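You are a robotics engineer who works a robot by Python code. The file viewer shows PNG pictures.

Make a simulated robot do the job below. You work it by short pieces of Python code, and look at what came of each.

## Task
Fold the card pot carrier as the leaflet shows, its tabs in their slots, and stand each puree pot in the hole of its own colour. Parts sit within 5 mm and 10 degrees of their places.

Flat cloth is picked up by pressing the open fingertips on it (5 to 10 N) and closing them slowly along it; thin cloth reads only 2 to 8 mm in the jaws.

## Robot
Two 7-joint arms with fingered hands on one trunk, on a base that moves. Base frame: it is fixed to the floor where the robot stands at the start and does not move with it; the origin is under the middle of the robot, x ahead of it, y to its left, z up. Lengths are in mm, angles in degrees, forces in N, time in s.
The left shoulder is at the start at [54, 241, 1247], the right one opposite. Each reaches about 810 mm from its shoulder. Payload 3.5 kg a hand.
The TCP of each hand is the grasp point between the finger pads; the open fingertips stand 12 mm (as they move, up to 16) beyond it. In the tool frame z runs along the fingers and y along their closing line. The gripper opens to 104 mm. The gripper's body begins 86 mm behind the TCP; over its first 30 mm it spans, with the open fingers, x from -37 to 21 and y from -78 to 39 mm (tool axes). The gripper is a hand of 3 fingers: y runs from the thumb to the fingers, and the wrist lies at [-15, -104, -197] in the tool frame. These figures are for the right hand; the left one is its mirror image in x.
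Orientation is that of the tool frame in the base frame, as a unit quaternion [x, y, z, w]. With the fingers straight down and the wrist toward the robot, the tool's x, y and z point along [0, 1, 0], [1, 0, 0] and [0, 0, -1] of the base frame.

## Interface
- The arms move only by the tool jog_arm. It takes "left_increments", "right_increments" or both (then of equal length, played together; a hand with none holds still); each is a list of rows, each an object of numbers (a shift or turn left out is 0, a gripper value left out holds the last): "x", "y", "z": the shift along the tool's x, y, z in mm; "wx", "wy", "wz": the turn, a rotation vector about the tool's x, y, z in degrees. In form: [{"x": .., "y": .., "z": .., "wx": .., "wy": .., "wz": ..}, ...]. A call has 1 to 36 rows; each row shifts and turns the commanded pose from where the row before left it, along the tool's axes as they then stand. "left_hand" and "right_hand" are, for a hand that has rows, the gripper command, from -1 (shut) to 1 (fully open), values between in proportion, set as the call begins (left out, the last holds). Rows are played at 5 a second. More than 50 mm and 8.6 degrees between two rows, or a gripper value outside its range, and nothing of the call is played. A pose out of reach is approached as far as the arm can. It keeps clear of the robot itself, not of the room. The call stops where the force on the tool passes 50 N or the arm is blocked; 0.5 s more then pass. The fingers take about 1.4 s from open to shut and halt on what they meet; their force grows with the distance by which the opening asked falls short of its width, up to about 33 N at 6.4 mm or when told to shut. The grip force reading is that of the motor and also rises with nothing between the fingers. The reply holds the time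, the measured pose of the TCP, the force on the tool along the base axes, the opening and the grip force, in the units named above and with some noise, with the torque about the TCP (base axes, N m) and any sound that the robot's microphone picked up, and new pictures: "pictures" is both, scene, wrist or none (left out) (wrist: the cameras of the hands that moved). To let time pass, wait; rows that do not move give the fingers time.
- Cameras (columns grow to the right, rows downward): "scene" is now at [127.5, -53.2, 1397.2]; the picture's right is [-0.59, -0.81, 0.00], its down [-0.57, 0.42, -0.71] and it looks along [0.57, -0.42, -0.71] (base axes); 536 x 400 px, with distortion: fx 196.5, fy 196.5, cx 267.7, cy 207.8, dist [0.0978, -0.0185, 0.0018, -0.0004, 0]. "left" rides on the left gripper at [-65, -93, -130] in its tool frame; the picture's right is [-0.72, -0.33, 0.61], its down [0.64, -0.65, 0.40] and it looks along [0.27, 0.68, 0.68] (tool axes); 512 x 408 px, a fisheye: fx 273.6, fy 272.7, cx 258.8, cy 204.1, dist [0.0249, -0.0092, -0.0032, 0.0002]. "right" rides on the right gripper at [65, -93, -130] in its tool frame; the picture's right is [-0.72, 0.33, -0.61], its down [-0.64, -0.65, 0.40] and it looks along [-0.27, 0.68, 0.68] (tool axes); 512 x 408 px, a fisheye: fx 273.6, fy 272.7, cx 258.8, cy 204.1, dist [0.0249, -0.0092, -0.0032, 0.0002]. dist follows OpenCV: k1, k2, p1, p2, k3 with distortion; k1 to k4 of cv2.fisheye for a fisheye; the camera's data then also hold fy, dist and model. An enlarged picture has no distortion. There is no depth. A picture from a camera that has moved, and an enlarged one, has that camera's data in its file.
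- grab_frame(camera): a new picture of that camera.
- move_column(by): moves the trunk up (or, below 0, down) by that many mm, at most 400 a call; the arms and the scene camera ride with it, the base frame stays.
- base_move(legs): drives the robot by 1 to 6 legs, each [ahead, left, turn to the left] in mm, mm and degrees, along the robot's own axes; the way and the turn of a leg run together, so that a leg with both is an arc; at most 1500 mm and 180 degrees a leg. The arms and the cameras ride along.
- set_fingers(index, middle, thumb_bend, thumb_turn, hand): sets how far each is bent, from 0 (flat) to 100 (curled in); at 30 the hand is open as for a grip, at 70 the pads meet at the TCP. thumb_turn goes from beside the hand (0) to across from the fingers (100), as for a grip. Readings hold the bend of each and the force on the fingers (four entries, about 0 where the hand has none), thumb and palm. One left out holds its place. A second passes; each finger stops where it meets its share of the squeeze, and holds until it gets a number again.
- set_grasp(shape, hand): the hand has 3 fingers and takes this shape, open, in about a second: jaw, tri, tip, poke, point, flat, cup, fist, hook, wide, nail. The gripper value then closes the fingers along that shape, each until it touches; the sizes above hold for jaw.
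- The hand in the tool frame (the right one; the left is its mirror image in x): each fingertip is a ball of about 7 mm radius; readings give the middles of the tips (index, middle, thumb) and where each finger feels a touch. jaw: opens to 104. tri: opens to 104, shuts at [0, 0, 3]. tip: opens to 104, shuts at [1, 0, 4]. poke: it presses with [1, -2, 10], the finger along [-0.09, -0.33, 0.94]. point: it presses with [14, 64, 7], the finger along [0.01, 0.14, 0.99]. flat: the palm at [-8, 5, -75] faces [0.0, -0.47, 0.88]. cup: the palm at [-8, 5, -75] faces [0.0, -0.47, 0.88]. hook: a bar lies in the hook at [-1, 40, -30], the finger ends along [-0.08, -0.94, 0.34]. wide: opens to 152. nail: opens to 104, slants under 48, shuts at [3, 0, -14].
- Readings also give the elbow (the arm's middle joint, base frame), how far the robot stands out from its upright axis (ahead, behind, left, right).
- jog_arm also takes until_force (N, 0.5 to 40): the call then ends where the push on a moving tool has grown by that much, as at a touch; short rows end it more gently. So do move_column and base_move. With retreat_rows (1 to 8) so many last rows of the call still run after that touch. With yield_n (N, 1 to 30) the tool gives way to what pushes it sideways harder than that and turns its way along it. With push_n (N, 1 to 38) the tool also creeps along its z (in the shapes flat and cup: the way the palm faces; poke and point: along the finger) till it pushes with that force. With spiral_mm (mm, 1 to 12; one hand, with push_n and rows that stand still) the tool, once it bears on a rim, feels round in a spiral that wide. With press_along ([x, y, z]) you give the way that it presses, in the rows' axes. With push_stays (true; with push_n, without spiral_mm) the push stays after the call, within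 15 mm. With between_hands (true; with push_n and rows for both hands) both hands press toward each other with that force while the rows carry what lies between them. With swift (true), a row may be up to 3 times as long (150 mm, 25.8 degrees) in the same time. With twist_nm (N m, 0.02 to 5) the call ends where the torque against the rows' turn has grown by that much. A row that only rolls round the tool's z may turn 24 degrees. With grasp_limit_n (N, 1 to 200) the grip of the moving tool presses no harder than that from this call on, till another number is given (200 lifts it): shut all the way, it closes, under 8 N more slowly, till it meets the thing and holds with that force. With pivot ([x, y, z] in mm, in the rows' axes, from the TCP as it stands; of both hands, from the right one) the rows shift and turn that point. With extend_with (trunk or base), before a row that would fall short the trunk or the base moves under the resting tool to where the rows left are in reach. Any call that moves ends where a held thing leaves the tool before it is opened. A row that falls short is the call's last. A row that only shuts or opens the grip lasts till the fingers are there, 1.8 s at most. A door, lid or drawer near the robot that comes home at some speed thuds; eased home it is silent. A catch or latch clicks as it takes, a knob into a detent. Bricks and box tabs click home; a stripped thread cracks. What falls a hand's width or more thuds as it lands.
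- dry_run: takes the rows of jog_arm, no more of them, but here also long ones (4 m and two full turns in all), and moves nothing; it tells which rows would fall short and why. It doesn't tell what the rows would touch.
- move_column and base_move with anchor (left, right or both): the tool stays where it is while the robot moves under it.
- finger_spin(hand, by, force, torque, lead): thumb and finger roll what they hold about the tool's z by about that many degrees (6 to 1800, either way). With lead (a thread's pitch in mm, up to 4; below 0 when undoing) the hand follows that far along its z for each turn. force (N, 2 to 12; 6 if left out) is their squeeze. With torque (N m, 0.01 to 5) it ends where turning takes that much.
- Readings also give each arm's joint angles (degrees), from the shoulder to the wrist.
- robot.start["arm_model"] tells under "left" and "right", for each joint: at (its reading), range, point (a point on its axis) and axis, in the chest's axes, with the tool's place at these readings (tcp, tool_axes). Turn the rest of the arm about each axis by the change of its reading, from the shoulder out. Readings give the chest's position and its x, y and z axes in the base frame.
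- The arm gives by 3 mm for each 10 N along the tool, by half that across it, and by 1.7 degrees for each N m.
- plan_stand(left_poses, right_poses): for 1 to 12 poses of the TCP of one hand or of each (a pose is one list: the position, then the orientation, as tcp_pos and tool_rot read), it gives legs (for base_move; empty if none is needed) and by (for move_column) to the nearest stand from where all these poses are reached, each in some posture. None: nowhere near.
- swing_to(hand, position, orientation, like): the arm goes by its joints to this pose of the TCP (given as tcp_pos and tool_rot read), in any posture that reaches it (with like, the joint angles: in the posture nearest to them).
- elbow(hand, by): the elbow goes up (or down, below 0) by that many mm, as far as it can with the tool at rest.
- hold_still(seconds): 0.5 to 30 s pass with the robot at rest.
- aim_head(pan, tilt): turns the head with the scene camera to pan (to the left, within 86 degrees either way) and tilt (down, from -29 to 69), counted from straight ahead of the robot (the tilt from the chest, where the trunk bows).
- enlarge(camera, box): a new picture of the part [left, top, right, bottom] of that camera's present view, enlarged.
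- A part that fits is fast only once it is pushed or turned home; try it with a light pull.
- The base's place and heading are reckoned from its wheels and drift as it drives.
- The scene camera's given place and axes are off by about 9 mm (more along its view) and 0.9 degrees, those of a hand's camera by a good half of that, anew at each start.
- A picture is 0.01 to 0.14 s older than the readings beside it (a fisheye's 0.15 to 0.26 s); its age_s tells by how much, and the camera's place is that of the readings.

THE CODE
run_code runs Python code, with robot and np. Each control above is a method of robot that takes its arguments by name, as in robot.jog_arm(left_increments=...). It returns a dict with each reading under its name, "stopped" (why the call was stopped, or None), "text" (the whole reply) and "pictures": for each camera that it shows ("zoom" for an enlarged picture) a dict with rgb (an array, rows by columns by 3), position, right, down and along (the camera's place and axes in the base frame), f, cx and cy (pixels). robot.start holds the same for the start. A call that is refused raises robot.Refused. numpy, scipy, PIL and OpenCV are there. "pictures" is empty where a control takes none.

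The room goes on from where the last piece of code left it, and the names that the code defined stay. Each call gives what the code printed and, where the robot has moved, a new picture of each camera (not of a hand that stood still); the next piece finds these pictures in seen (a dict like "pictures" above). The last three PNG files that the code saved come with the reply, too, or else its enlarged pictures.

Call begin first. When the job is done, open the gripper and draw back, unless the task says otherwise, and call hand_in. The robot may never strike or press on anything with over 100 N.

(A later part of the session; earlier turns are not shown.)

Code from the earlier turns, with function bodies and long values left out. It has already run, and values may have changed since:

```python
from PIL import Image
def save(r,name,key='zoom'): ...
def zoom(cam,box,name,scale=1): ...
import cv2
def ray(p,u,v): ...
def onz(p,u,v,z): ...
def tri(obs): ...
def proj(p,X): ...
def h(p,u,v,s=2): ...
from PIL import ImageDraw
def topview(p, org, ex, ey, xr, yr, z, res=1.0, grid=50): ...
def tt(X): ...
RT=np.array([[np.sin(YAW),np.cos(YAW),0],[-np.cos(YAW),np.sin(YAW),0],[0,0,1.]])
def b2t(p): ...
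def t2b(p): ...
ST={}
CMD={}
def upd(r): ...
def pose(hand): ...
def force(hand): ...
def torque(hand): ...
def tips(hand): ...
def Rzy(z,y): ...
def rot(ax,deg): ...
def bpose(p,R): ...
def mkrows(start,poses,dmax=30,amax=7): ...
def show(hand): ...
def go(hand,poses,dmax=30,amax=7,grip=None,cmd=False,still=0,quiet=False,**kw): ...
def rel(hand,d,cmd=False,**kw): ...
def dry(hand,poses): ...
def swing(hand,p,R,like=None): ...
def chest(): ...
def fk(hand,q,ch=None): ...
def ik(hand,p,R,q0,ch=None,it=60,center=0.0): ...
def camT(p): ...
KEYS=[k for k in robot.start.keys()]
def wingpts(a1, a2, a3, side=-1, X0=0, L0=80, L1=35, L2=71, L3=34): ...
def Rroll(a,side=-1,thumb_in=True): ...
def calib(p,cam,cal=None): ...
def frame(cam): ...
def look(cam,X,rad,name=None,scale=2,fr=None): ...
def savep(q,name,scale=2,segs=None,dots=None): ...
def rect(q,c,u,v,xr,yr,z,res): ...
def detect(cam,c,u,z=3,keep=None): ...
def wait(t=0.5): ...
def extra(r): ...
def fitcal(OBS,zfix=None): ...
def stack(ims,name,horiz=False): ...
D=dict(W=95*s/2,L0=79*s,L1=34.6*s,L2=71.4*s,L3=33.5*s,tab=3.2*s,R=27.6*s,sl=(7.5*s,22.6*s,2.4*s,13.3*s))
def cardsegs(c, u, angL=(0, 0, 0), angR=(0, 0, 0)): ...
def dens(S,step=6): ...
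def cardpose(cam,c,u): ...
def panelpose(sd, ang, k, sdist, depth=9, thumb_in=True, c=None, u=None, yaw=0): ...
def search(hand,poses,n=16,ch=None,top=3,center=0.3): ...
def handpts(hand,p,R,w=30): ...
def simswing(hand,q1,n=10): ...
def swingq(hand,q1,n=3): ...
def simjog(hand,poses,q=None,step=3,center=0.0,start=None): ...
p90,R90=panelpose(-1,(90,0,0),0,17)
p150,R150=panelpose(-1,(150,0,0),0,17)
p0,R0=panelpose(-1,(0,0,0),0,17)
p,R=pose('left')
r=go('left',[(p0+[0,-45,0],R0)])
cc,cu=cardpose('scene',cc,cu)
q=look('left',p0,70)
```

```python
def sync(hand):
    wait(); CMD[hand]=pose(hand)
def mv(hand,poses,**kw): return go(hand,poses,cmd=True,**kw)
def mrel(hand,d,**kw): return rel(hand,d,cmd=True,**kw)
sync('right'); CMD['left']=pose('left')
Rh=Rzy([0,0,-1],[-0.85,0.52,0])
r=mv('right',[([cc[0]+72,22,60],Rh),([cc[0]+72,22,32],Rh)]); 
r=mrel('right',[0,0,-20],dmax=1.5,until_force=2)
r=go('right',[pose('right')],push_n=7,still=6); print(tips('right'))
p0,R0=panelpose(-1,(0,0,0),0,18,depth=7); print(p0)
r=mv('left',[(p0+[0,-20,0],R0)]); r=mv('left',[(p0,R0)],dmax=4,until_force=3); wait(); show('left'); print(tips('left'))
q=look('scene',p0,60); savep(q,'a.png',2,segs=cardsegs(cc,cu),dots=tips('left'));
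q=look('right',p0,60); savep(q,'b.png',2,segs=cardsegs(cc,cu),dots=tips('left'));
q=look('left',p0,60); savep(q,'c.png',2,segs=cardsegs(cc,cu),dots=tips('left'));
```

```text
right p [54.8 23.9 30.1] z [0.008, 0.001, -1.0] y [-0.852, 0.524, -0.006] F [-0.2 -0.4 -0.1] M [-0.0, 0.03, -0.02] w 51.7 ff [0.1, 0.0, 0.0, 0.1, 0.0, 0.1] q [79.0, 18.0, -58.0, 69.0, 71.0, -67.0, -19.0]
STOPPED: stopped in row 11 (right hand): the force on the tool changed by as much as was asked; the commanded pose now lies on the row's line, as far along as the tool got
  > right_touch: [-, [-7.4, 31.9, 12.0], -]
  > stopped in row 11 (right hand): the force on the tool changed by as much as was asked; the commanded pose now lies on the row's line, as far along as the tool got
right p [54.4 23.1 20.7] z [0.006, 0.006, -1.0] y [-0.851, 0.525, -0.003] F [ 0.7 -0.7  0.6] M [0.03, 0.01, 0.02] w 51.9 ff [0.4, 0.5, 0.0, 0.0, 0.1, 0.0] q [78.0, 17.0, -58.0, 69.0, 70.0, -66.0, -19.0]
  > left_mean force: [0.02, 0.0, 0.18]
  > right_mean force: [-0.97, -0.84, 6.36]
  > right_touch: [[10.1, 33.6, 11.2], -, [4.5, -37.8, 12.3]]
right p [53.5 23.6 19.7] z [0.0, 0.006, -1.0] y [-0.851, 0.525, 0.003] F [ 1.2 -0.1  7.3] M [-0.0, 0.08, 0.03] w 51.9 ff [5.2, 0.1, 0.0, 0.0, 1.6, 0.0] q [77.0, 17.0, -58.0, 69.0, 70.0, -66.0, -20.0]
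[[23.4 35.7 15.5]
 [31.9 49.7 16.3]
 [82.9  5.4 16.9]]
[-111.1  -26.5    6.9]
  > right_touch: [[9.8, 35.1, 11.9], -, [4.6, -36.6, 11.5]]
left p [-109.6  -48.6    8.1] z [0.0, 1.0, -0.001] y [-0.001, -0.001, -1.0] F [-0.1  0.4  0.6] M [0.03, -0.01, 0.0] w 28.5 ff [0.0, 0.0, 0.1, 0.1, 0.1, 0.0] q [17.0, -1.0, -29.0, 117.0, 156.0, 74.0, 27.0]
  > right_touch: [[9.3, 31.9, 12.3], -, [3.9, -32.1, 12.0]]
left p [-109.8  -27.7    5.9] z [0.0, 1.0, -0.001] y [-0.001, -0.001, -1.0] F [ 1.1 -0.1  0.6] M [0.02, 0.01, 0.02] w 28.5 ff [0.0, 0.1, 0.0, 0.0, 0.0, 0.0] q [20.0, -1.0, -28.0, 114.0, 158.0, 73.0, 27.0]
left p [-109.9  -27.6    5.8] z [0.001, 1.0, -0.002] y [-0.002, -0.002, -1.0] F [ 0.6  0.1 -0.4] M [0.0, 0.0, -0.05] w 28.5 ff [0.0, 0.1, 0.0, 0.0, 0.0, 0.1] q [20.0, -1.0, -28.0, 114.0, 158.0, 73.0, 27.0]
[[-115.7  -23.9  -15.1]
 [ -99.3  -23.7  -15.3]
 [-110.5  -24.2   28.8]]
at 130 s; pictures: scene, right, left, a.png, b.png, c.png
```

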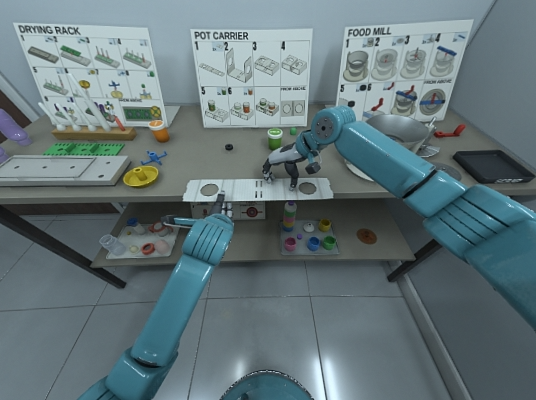

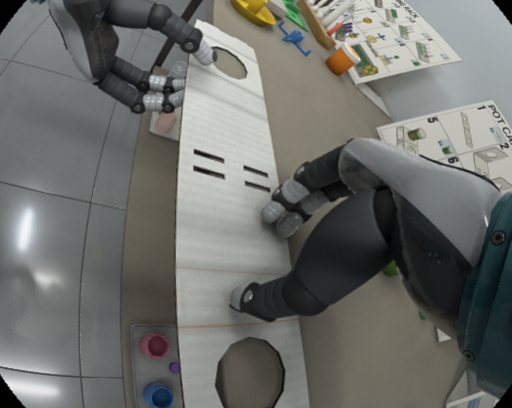

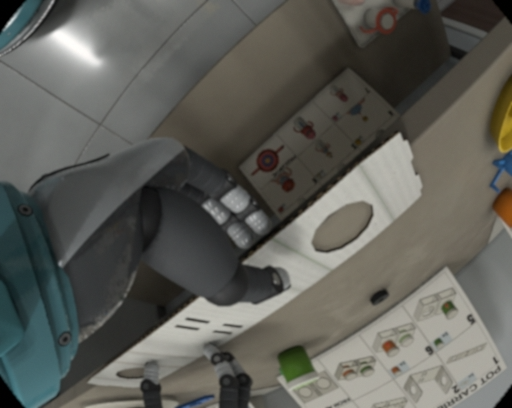

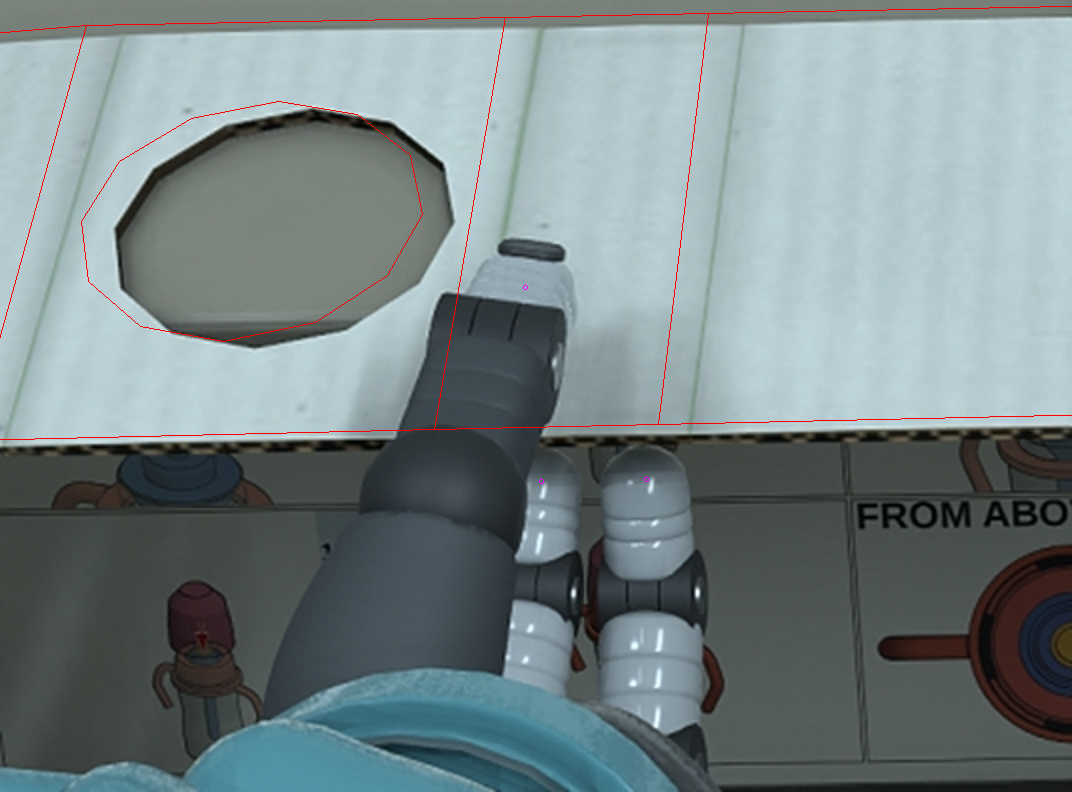

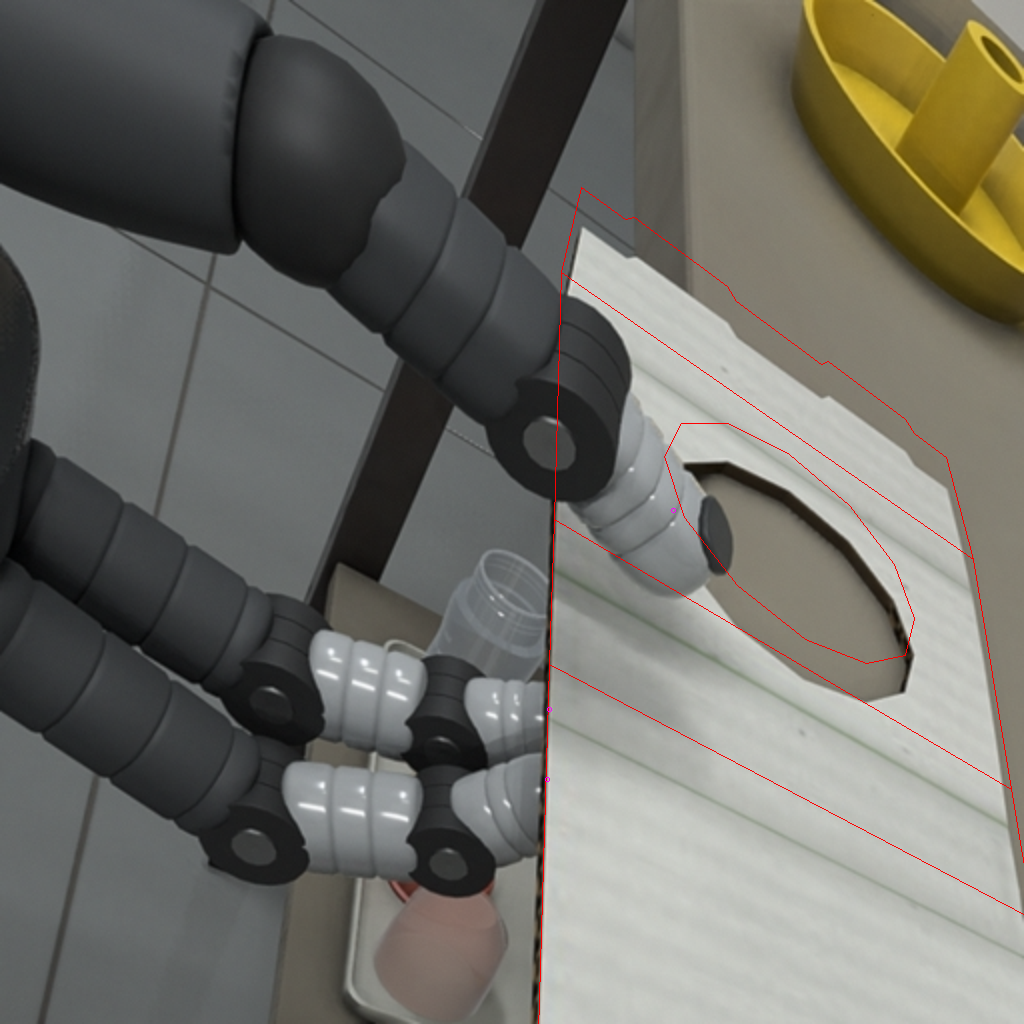

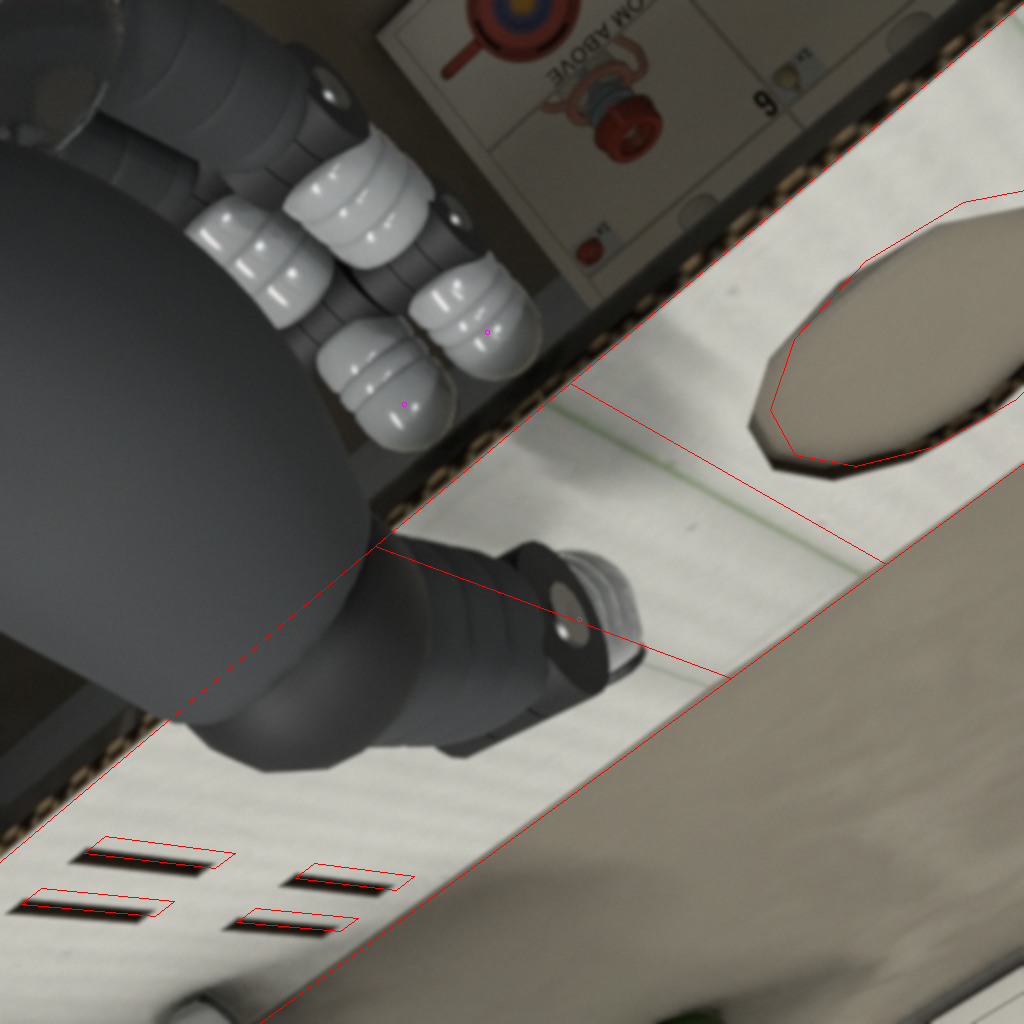

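```python
c_,u_=cardpose('scene',cc+[5,-2,0],cu); show('right'); print(tips('right'))
wait(4)
c_,u_=cardpose('scene',c_,u_); show('right'); print(tips('right'))
q=look('scene',c_+[40,0,0],110); savep(q,'a.png',2,segs=cardsegs(c_,u_),dots=tips('right'));
```

```text
scene [('s0', [-18.3, -11.6]), ('hL', [-156.3, 10.7]), ('hR', [135.5, 10.6])]
card [-10.6  10.5] -0.05 6
right p [53.7 23.9 19.5] z [0.002, 0.006, -1.0] y [-0.851, 0.525, 0.001] F [0.5 0.  5.9] M [-0.03, 0.03, 0.01] w 54.6 ff [2.9, 0.7, 0.0, 0.0, 2.5, 0.0] q [77.0, 17.0, -58.0, 69.0, 70.0, -66.0, -20.0]
[[20.7 37.3 16.1]
 [31.1 50.4 14.4]
 [85.8  4.2 16.4]]
scene [('s0', [-18.2, -11.7]), ('hL', [-156.3, 10.6]), ('hR', [135.6, 10.6])]
card [-10.6  10.5] -0.04 6
right p [53.5 23.9 19.6] z [0.002, 0.006, -1.0] y [-0.851, 0.525, 0.001] F [0.5 0.6 5.6] M [-0.01, 0.04, 0.0] w 52.3 ff [2.3, 1.1, 0.0, 0.0, 2.8, 0.1] q [78.0, 17.0, -58.0, 69.0, 70.0, -66.0, -20.0]
[[21.9 36.1 15.6]
 [30.9 50.5 14.5]
 [82.6  6.  16.9]]
at 134 s; pictures: scene, a.png
```

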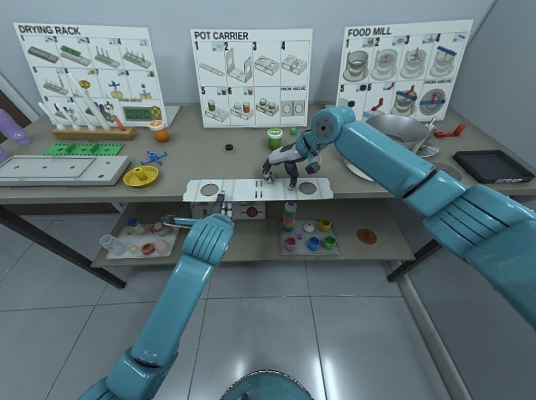

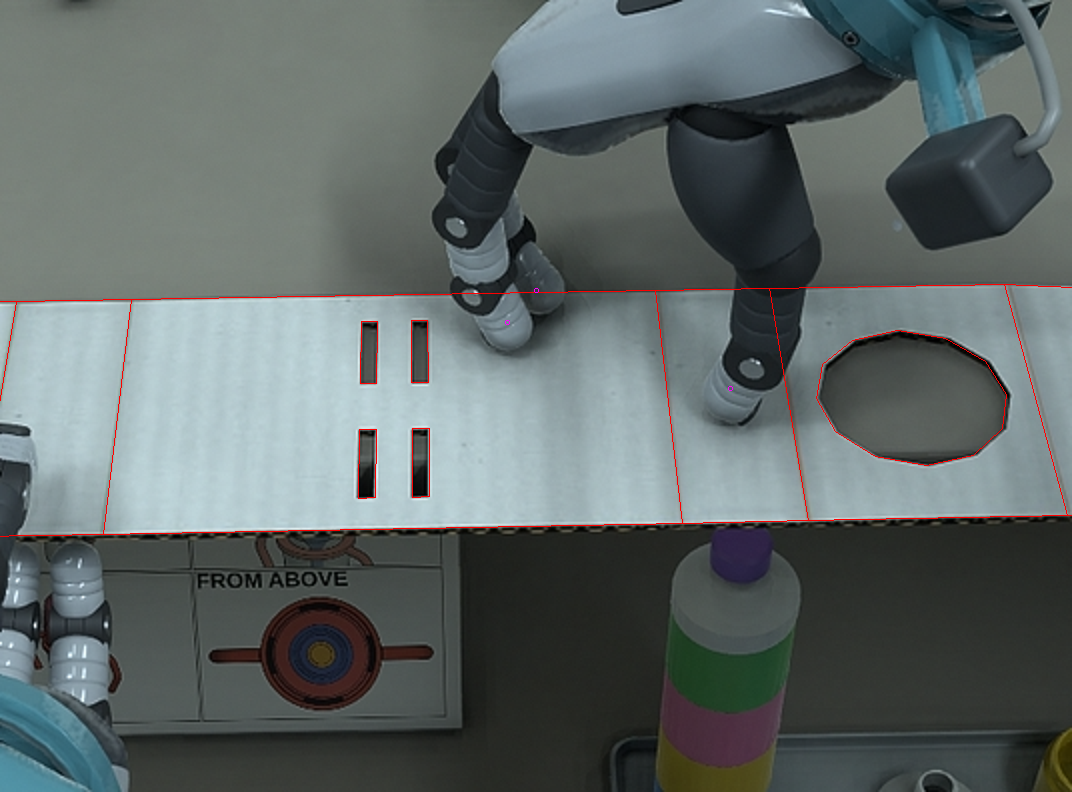

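```python
cc,cu=c_,u_
def extra(r):
    out=[l for l in r['text'].split('\n') if not any(l.startswith(k+':') for k in KEYS) and 'joints allow a turn' not in l and 'mean force' not in l and not l.startswith('stopped in') and '_touch' not in l]
    if r.get('stopped'): print('STOPPED:',r['stopped'])
    for l in out:
        if l.strip(): print('  >',l)
def mean(hand,t=1.0):
    r=wait(t); print(hand,'mean F',np.round(RT.T@np.array(r[hand+'_mean force'] if hand+'_mean force' in r else r[hand+'_force']),2).tolist(),'M',np.round(torque(hand),2).tolist(),'touch',r.get(hand+'_touch')); return r
p0,R0=panelpose(-1,(0,0,0),0,19.5,depth=8); print(p0)
r=mv('left',[(p0,R0)],dmax=4); mean('left')
r=mv('left',[(p0,R0)],grip=-0.8,still=3)
r=mv('left',[(p0,R0)],grip=-1,grasp_limit_n=12,still=5); mean('left'); print(ST['left_fingertips'])
r=mv('left',[panelpose(-1,(a,0,0),0,19.5,depth=8) for a in np.arange(3,31,3)]); mean('left'); show('left'); show('right'); print(ST['left_fingertips'])
q=look('scene',cc+[-100,0,30],140); savep(q,'a.png',2,segs=cardsegs(cc,cu,(30,0,0)),dots=tips('left'));
q=look('right',p0+[-20,0,20],80); savep(q,'b.png',2);
q=look('left',p0+[-10,0,10],70); savep(q,'c.png',2);
```

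```text
[-107.   -27.7    6.9]
left p [-106.6  -29.1    6.7] z [-0.001, 1.0, -0.0] y [-0.002, -0.0, -1.0] F [-1.6  0.1  0.8] M [-0.01, -0.0, 0.03] w 28.5 ff [0.0, 0.0, 0.1, 0.1, 0.1, 0.0] q [20.0, -2.0, -28.0, 113.0, 157.0, 74.0, 27.0]
left mean F [0.32, -0.06, 0.01] M [-0.0, 0.01, 0.0] touch None
left p [-106.6  -29.1    6.5] z [-0.001, 1.0, -0.0] y [-0.002, -0.0, -1.0] F [-0.3  0.9 -0.4] M [0.02, 0.03, 0.0] w 11.4 ff [0.0, 0.0, 0.1, 0.1, 0.1, 0.0] q [20.0, -2.0, -28.0, 113.0, 157.0, 74.0, 27.0]
left p [-106.6  -29.2    6.5] z [0.0, 1.0, -0.004] y [-0.002, -0.004, -1.0] F [0.3 0.7 0.3] M [-0.01, 0.01, -0.01] w 0.0 ff [8.2, 3.8, 0.0, 0.0, 11.5, 0.1] q [20.0, -2.0, -28.0, 113.0, 157.0, 74.0, 27.0]
left mean F [0.64, 0.35, 0.31] M [-0.01, 0.02, -0.02] touch [[-6.4, 0.6, 3.8], [10.3, 1.3, 2.9], [-0.5, -2.3, 3.3]]
[[-6.4, 6.2, 4.2], [10.0, 7.2, 4.3], [-0.4, -7.7, 2.7]]
left p [-102.9  -27.9   14.8] z [0.003, 1.0, -0.001] y [-0.5, 0.001, -0.866] F [-2.4  0.2 -1.2] M [0.03, -0.07, 0.02] w 0.0 ff [10.5, 2.4, 0.0, 0.1, 10.7, 0.0] q [26.0, -2.0, -39.0, 105.0, 137.0, 84.0, 18.0]
left mean F [-2.05, -0.71, -1.38] M [-0.02, -0.02, 0.03] touch [[-6.3, 1.5, 3.2], [10.1, -0.2, 3.7], [0.3, -1.2, 3.3]]
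left p [-102.5  -28.    15.1] z [0.002, 1.0, -0.001] y [-0.498, 0.0, -0.867] F [-2.  -1.1 -1.6] M [-0.02, -0.02, 0.03] w 0.0 ff [9.5, 2.2, 0.0, 0.1, 9.9, 0.0] q [26.0, -2.0, -39.0, 105.0, 138.0, 84.0, 18.0]
right p [53.8 24.9 19.3] z [-0.004, 0.004, -1.0] y [-0.851, 0.525, 0.005] F [-0.3  0.1  6.9] M [0.05, 0.12, -0.04] w 51.8 ff [4.6, 1.0, 0.1, 0.0, 1.4, 0.0] q [78.0, 17.0, -58.0, 68.0, 70.0, -66.0, -20.0]
[[-4.6, 7.2, 4.8], [11.0, 5.3, 3.1], [-1.1, -6.8, 3.2]]
at 144 s; pictures: scene, left, a.png, b.png, c.png
```

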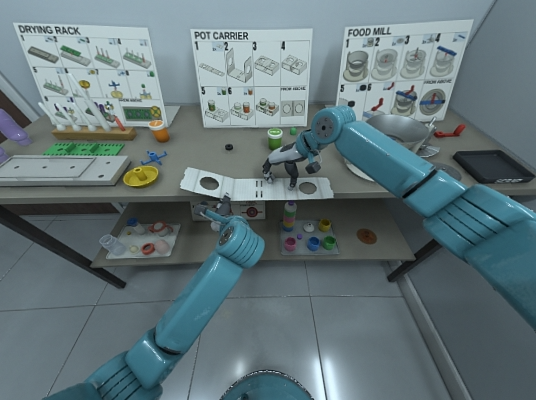

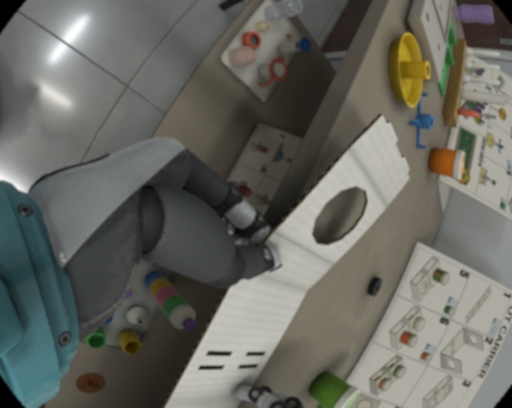

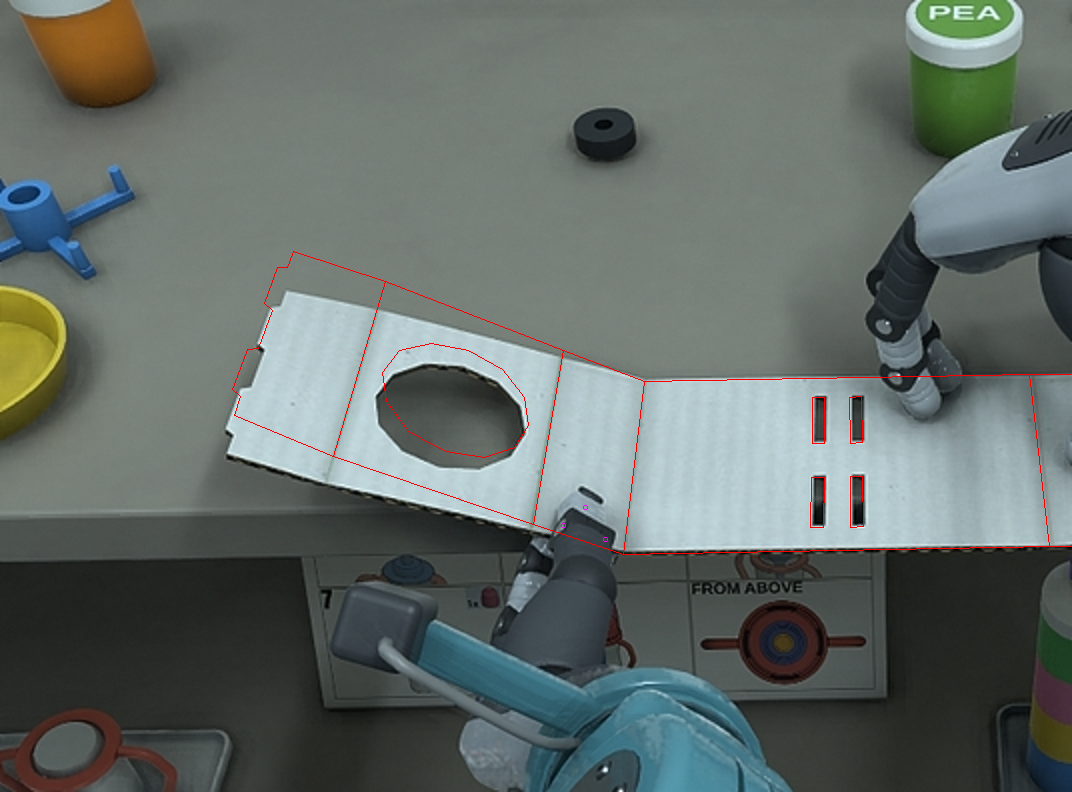

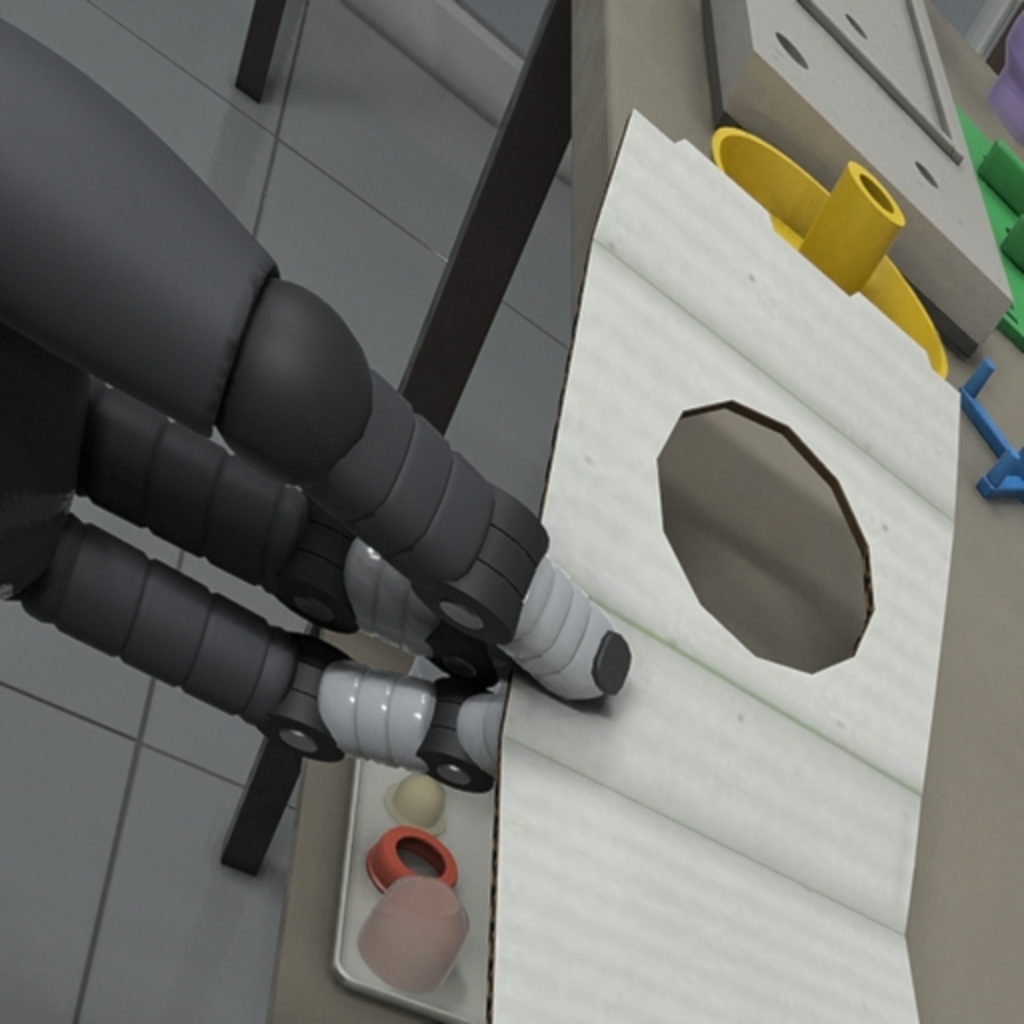

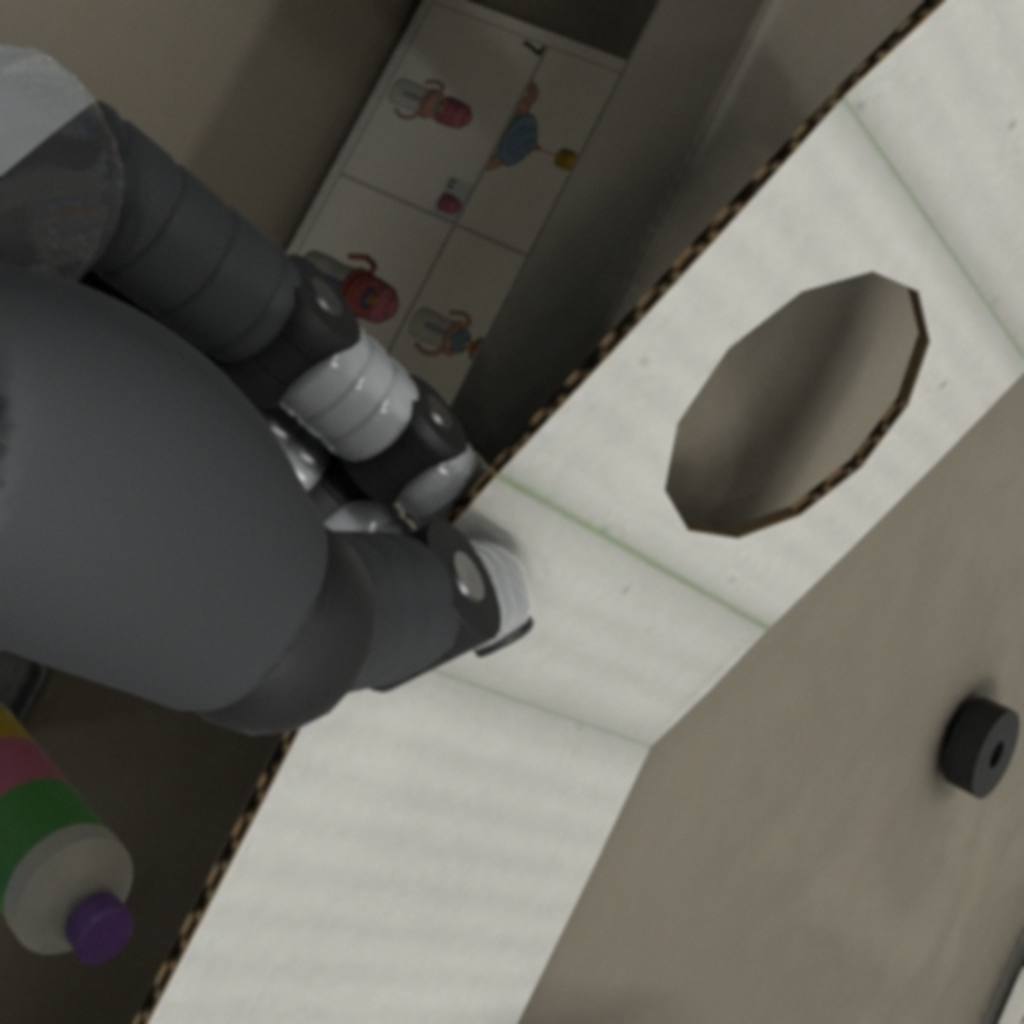

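```python
def sideview(q,Y,xr=(-200,200),zr=(-20,160),res=0.35,c=None,u=None,grid=20,segs=None):
    c=cc if c is None else c; u=cu if u is None else u; v=np.cross([0,0,1],u)
    xs=np.arange(xr[0],xr[1],res); zs=np.arange(zr[1],zr[0],-res); XX,ZZ=np.meshgrid(xs,zs)
    W=c+XX[...,None]*u+Y*v+ZZ[...,None]*np.array([0,0,1.])
    uv=proj(q,W.reshape(-1,3)).reshape(XX.shape+(2,)).astype(np.float32)
    im=Image.fromarray(cv2.remap(q['rgb'],uv[...,0],uv[...,1],cv2.INTER_CUBIC)); d=ImageDraw.Draw(im)
    for x in range(int(np.ceil(xr[0]/grid))*grid,int(xr[1]),grid):
        a=(x-xr[0])/res; d.text((a+2,2),str(x),fill=(255,255,0))
        for z in range(int(np.ceil(zr[0]/grid))*grid,int(zr[1]),grid):
            b=(zr[1]-z)/res; d.line([(a-2,b),(a+2,b)],fill=(255,0,0)); d.line([(a,b-2),(a,b+2)],fill=(255,0,0))
    for z in range(int(np.ceil(zr[0]/grid))*grid,int(zr[1]),grid): d.text((2,(zr[1]-z)/res-5),str(z),fill=(255,255,0))
    return im
def side(cam='scene',xr=(-160,60),zr=(-15,150),name='b.png',res=0.22,pname=None,segs=None,grid=10):
    X=cc+cu*(xr[0]+xr[1])/2-np.cross([0,0,1],cu)*D['W']+[0,0,(zr[0]+zr[1])/2]
    q=look(cam,X,max(xr[1]-xr[0],zr[1]-zr[0])/2*1.1)
    if name: sideview(q,-D['W'],xr,zr,res,grid=grid).save(name)
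    if pname: savep(q,pname,2,segs=segs)
    return q
def fold(hand,sd,angs,k,sd_,depth=8,**kw):
    r=mv(hand,[panelpose(sd,a,k,sd_,depth=depth) for a in angs],**kw); mean(hand); print(ST[hand+'_fingertips']); return r
r=fold('left',-1,[(a,0,0) for a in np.arange(34,63,4)],0,19.5)
r=fold('left',-1,[(a,0,0) for a in np.arange(66,99,4)],0,19.5); show('right')
q=side(pname='a.png',segs=cardsegs(cc,cu,(90,0,0)))
q=look('right',cc+[-75,-30,40],80); savep(q,'c.png',2);
```

```text
left p [-97.8 -27.3  24.7] z [-0.001, 1.0, 0.001] y [-0.882, -0.0, -0.471] F [-0.6 -0.5 -2.1] M [0.0, -0.03, -0.02] w 0.0 ff [9.8, 2.3, 0.1, 0.0, 9.8, 0.1] q [32.0, -1.0, -50.0, 94.0, 121.0, 92.0, 7.0]
left mean F [-1.68, -0.43, -2.15] M [-0.02, -0.03, 0.03] touch [[-6.0, 3.4, 4.8], [10.1, 0.0, 4.4], [-0.6, -1.3, 2.5]]
[[-4.0, 6.6, 4.5], [10.9, 6.4, 4.1], [-1.1, -6.8, 3.2]]
left p [-86.3 -29.1  28.7] z [-0.005, 1.0, 0.003] y [-0.99, -0.005, 0.14] F [-0.5 -0.  -1.7] M [-0.04, -0.04, 0.03] w 0.0 ff [9.3, 2.2, 0.0, 0.1, 10.7, 0.1] q [36.0, 1.0, -60.0, 80.0, 106.0, 97.0, -8.0]
left mean F [-0.95, -0.21, -1.86] M [-0.03, -0.05, 0.04] touch [[-5.8, 2.3, 3.4], [10.5, 0.7, 3.4], [0.7, -1.5, 2.3]]
[[-4.6, 6.3, 3.3], [10.9, 6.4, 4.1], [-0.3, -7.6, 1.8]]
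right p [54.1 24.1 20.8] z [-0.005, 0.01, -1.0] y [-0.852, 0.524, 0.01] F [1.7 0.1 6.9] M [0.11, 0.25, -0.04] w 51.4 ff [5.3, 2.6, 0.1, 0.0, 0.0, 0.1] q [77.0, 17.0, -58.0, 69.0, 70.0, -66.0, -20.0]
at 150 s; pictures: scene, left, b.png, a.png, c.png
```

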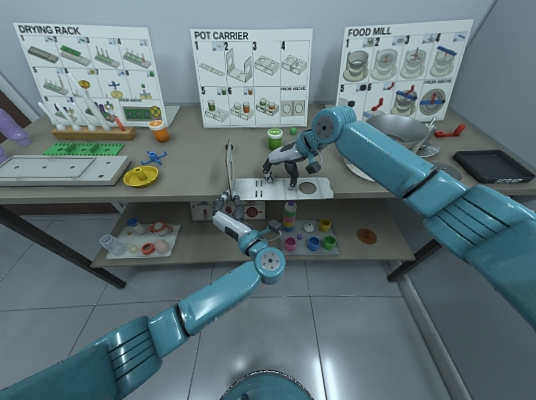

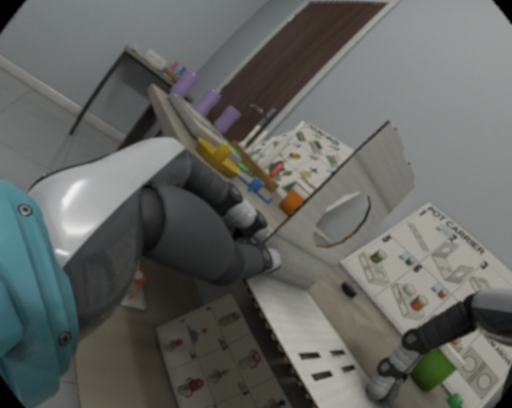

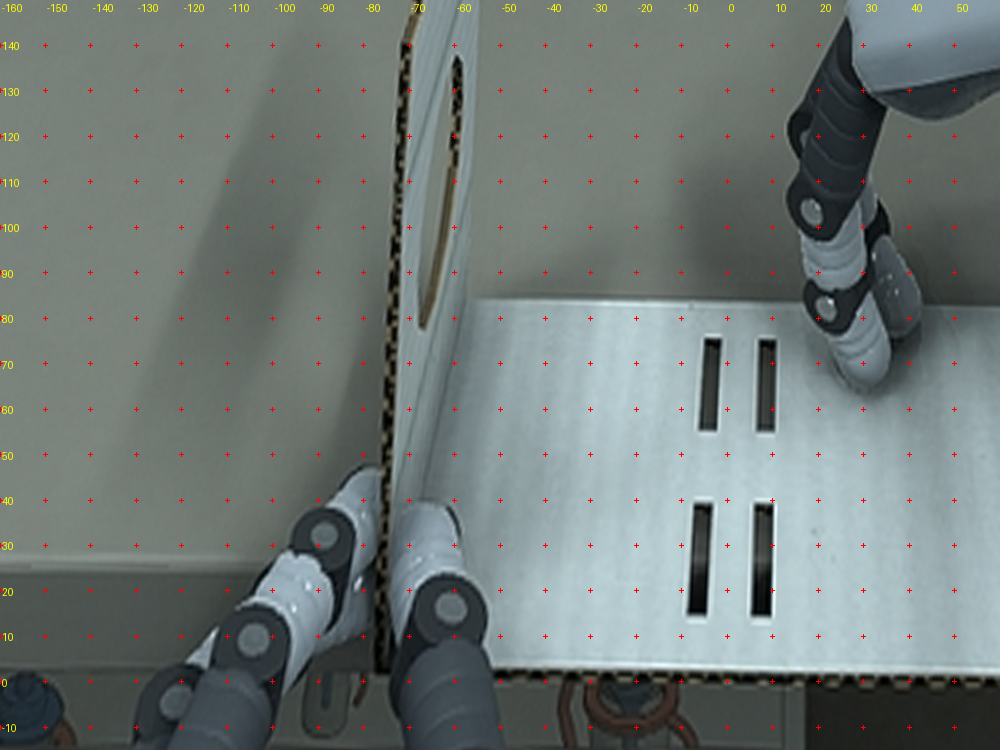

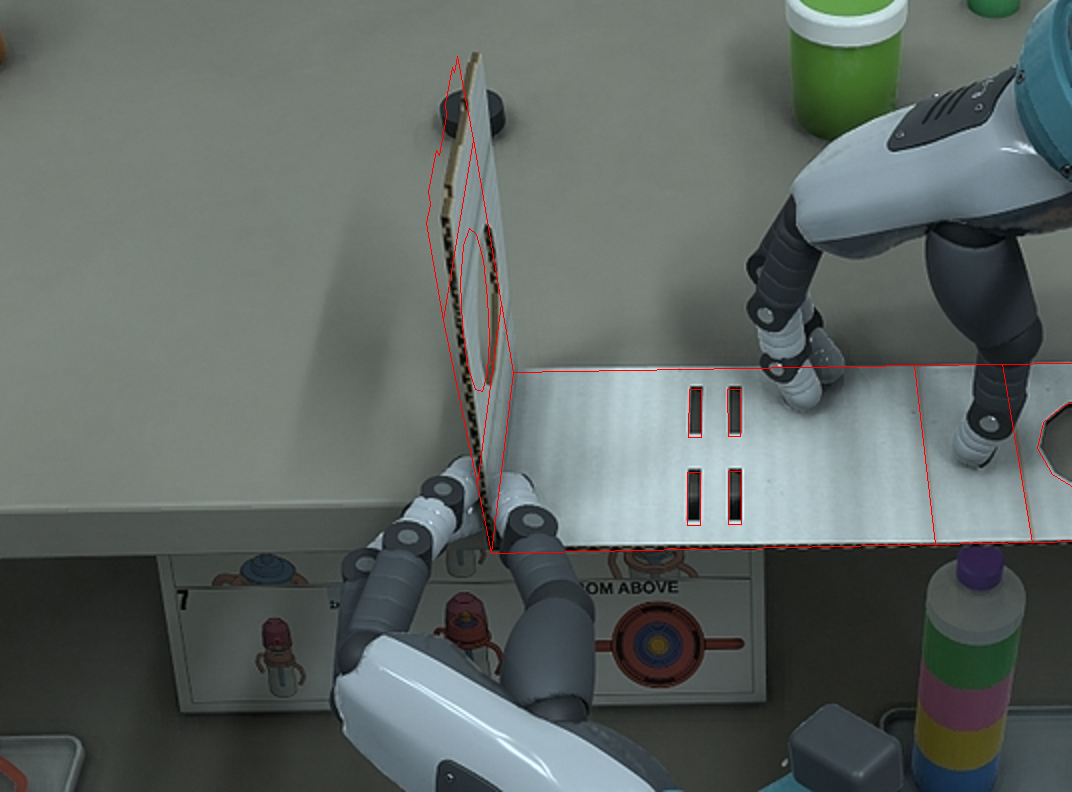

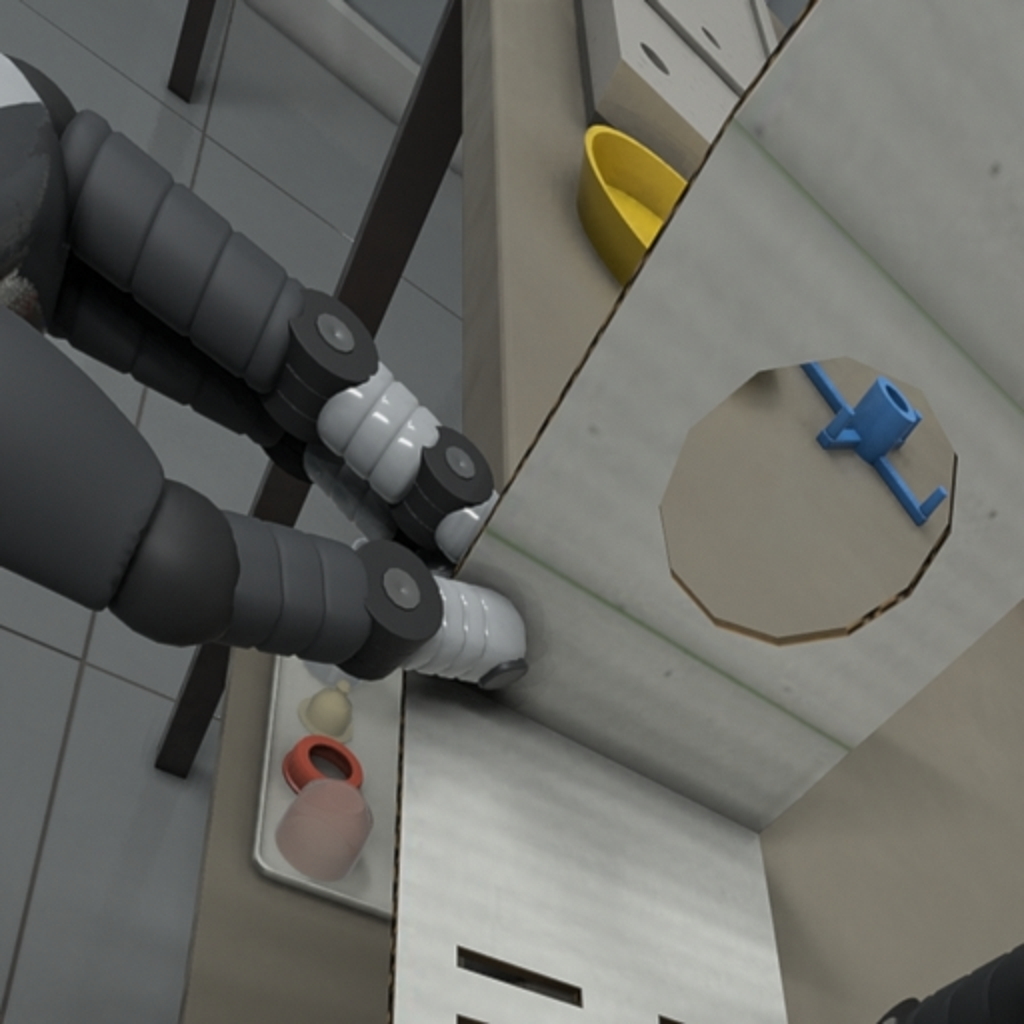

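```python
r=fold('left',-1,[(a,0,0) for a in np.arange(102,119,4)],0,19.5)
q=side(name='a.png',res=0.3)
r=fold('left',-1,[(a,0,0) for a in np.arange(114,89,-4)],0,19.5)
r=mv('left',[CMD['left']],grip=-0.5,still=6); wait(2); show('left')
q=side(name='b.png',res=0.3)
```

```text
left p [-78.8 -28.4  26.1] z [-0.003, 1.0, 0.004] y [-0.885, -0.005, 0.466] F [-3.  -0.8 -1.6] M [0.0, -0.03, 0.0] w 0.0 ff [9.2, 2.6, 0.0, 0.0, 10.2, 0.0] q [39.0, 3.0, -66.0, 74.0, 99.0, 97.0, -18.0]
left mean F [-2.78, -1.08, -2.03] M [-0.01, -0.02, 0.0] touch [[-5.7, 1.5, 3.8], [10.0, 1.5, 3.5], [0.2, -1.7, 2.1]]
[[-4.6, 6.3, 3.3], [10.9, 6.4, 4.1], [0.3, -6.9, 1.6]]
left p [-88.9 -28.   29.4] z [-0.003, 1.0, 0.002] y [-1.0, -0.003, -0.004] F [ 1.8  1.2 -1.8] M [0.01, -0.02, -0.02] w 0.0 ff [8.5, 2.2, 0.0, 0.0, 10.8, 0.0] q [35.0, 0.0, -58.0, 83.0, 109.0, 96.0, -5.0]
left mean F [0.36, 0.13, -1.83] M [-0.0, -0.02, 0.02] touch [[-6.0, 1.0, 3.6], [10.4, 0.4, 3.8], [0.3, -2.2, 3.3]]
[[-4.6, 6.3, 3.3], [10.9, 6.4, 4.1], [0.1, -6.1, 2.5]]
left p [-88.4 -28.3  29.8] z [-0.003, 1.0, 0.002] y [-1.0, -0.003, -0.001] F [-0.2 -1.1  0.2] M [-0.01, -0.02, 0.02] w 26.7 ff [0.0, 0.1, 0.1, 0.1, 0.0, 0.1] q [35.0, 0.0, -58.0, 83.0, 109.0, 96.0, -5.0]
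left p [-88.4 -28.4  29.9] z [-0.003, 1.0, 0.002] y [-1.0, -0.003, -0.001] F [ 0.4 -0.1 -1.3] M [-0.01, -0.0, -0.03] w 26.7 ff [0.0, 0.0, 0.0, 0.0, 0.0, 0.0] q [35.0, 0.0, -58.0, 83.0, 109.0, 96.0, -5.0]
at 160 s; pictures: scene, left, a.png, b.png
```

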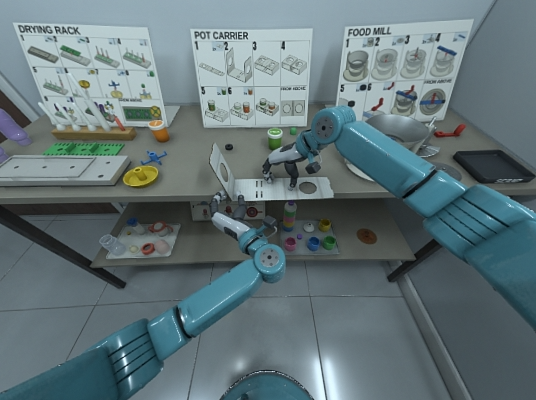

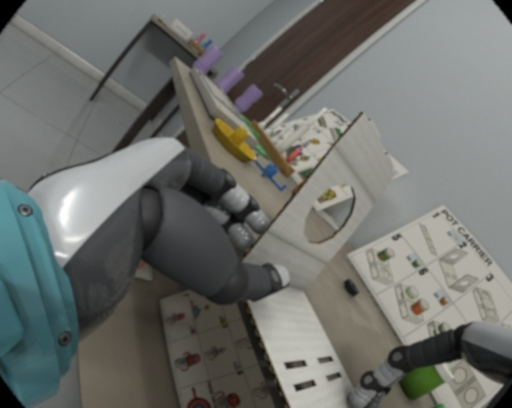

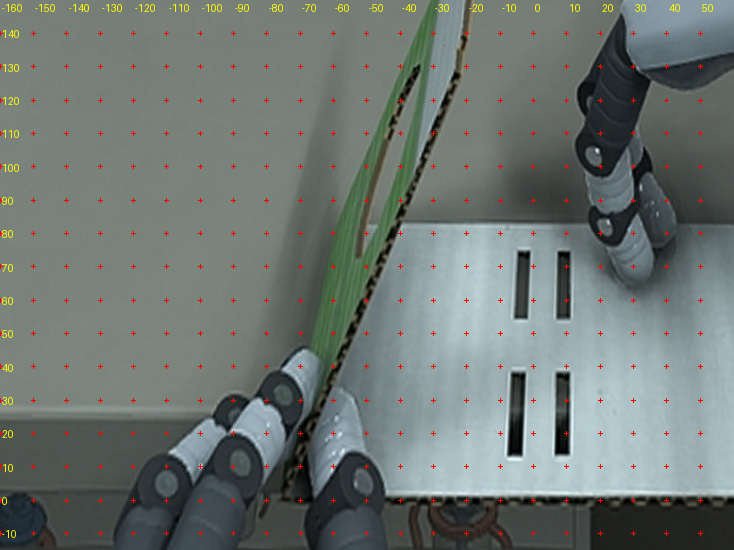

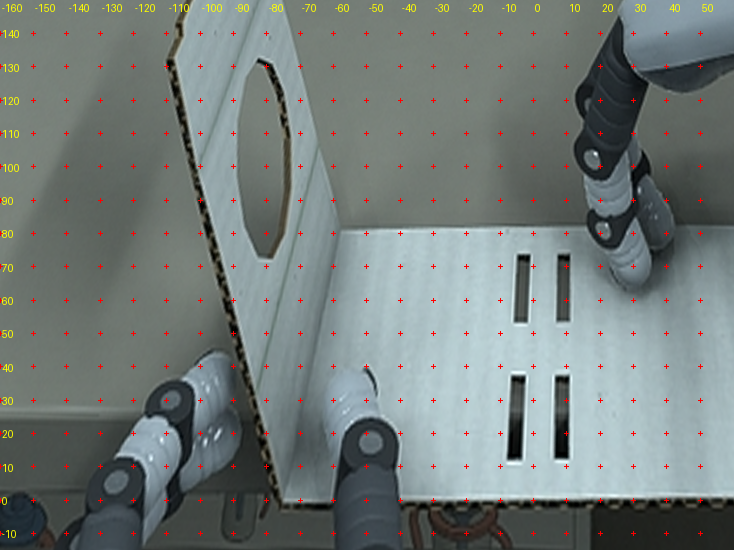

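```python
wait(10); q=side(name='a.png',res=0.3)
def holdpose(sd,x,yaw,thumb_up=True,depth=7):
    v=np.cross([0,0,1],cu); P=cc+sd*x*cu-(D['W']-depth)*v+[0,0,-1.4]
    z=v*np.cos(np.radians(yaw))-sd*cu*np.sin(np.radians(yaw))
    return P,Rzy(z,[0,0,-1] if thumb_up else [0,0,1])
for tu,yaw in ((True,45),(True,25),(False,45)):
    print(tu,yaw); P,R=holdpose(1,42,yaw,tu); res=search('right',[(P-40*R[:,2],R),(P,R)],n=14)
    for m,j,qs in res[:3]: print('elbow',fk('right',qs[-1])[2][3])
```

```text
True 45
margin 29 jump 8
[[  83   44 -102  115   19  -33 -120]
 [  87   37 -105  107   21  -31 -117]]
margin 19 jump 8
[[  39   34  -47  115 -144   52    9]
 [  46   30  -52  107 -145   51   12]]
margin 16 jump 8
[[ 19  -3  -9 115  28 -77 147]
 [ 24  -7 -11 107  25 -74 147]]
elbow [ 402.9 -276.   211.3]
elbow [ 372.1 -356.9   69.7]
elbow [ 200.7 -432.7    0.4]
True 25
margin 25 jump 9
[[  67   35  -88  119    7  -64 -109]
 [  72   30  -90  110   10  -60 -108]]
margin 2 jump 9
[[  8 -20 -13 119  -2 -69 157]
 [ 16 -21 -13 110  -3 -67 158]]
elbow [ 369.4 -283.4  149.3]
elbow [ 124.8 -474.2   11.2]
False 45
margin 38 jump 9
[[ 31  21 -46  69  16  58  16]
 [ 37  15 -48  60  16  59  16]]
margin 35 jump 9
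[[ 26  15 -33  69   0  57  25]
 [ 34  12 -40  60   6  59  20]]
margin 7 jump 9
[[  21  -14   14   69  122  -73 -125]
 [  28  -16   15   60  120  -73 -129]]
elbow [ 296.9 -381.5   24.6]
elbow [ 285.2 -390.6   17.8]
elbow [ 164.9 -413.9   13.9]
at 170 s; pictures: scene, a.png
```

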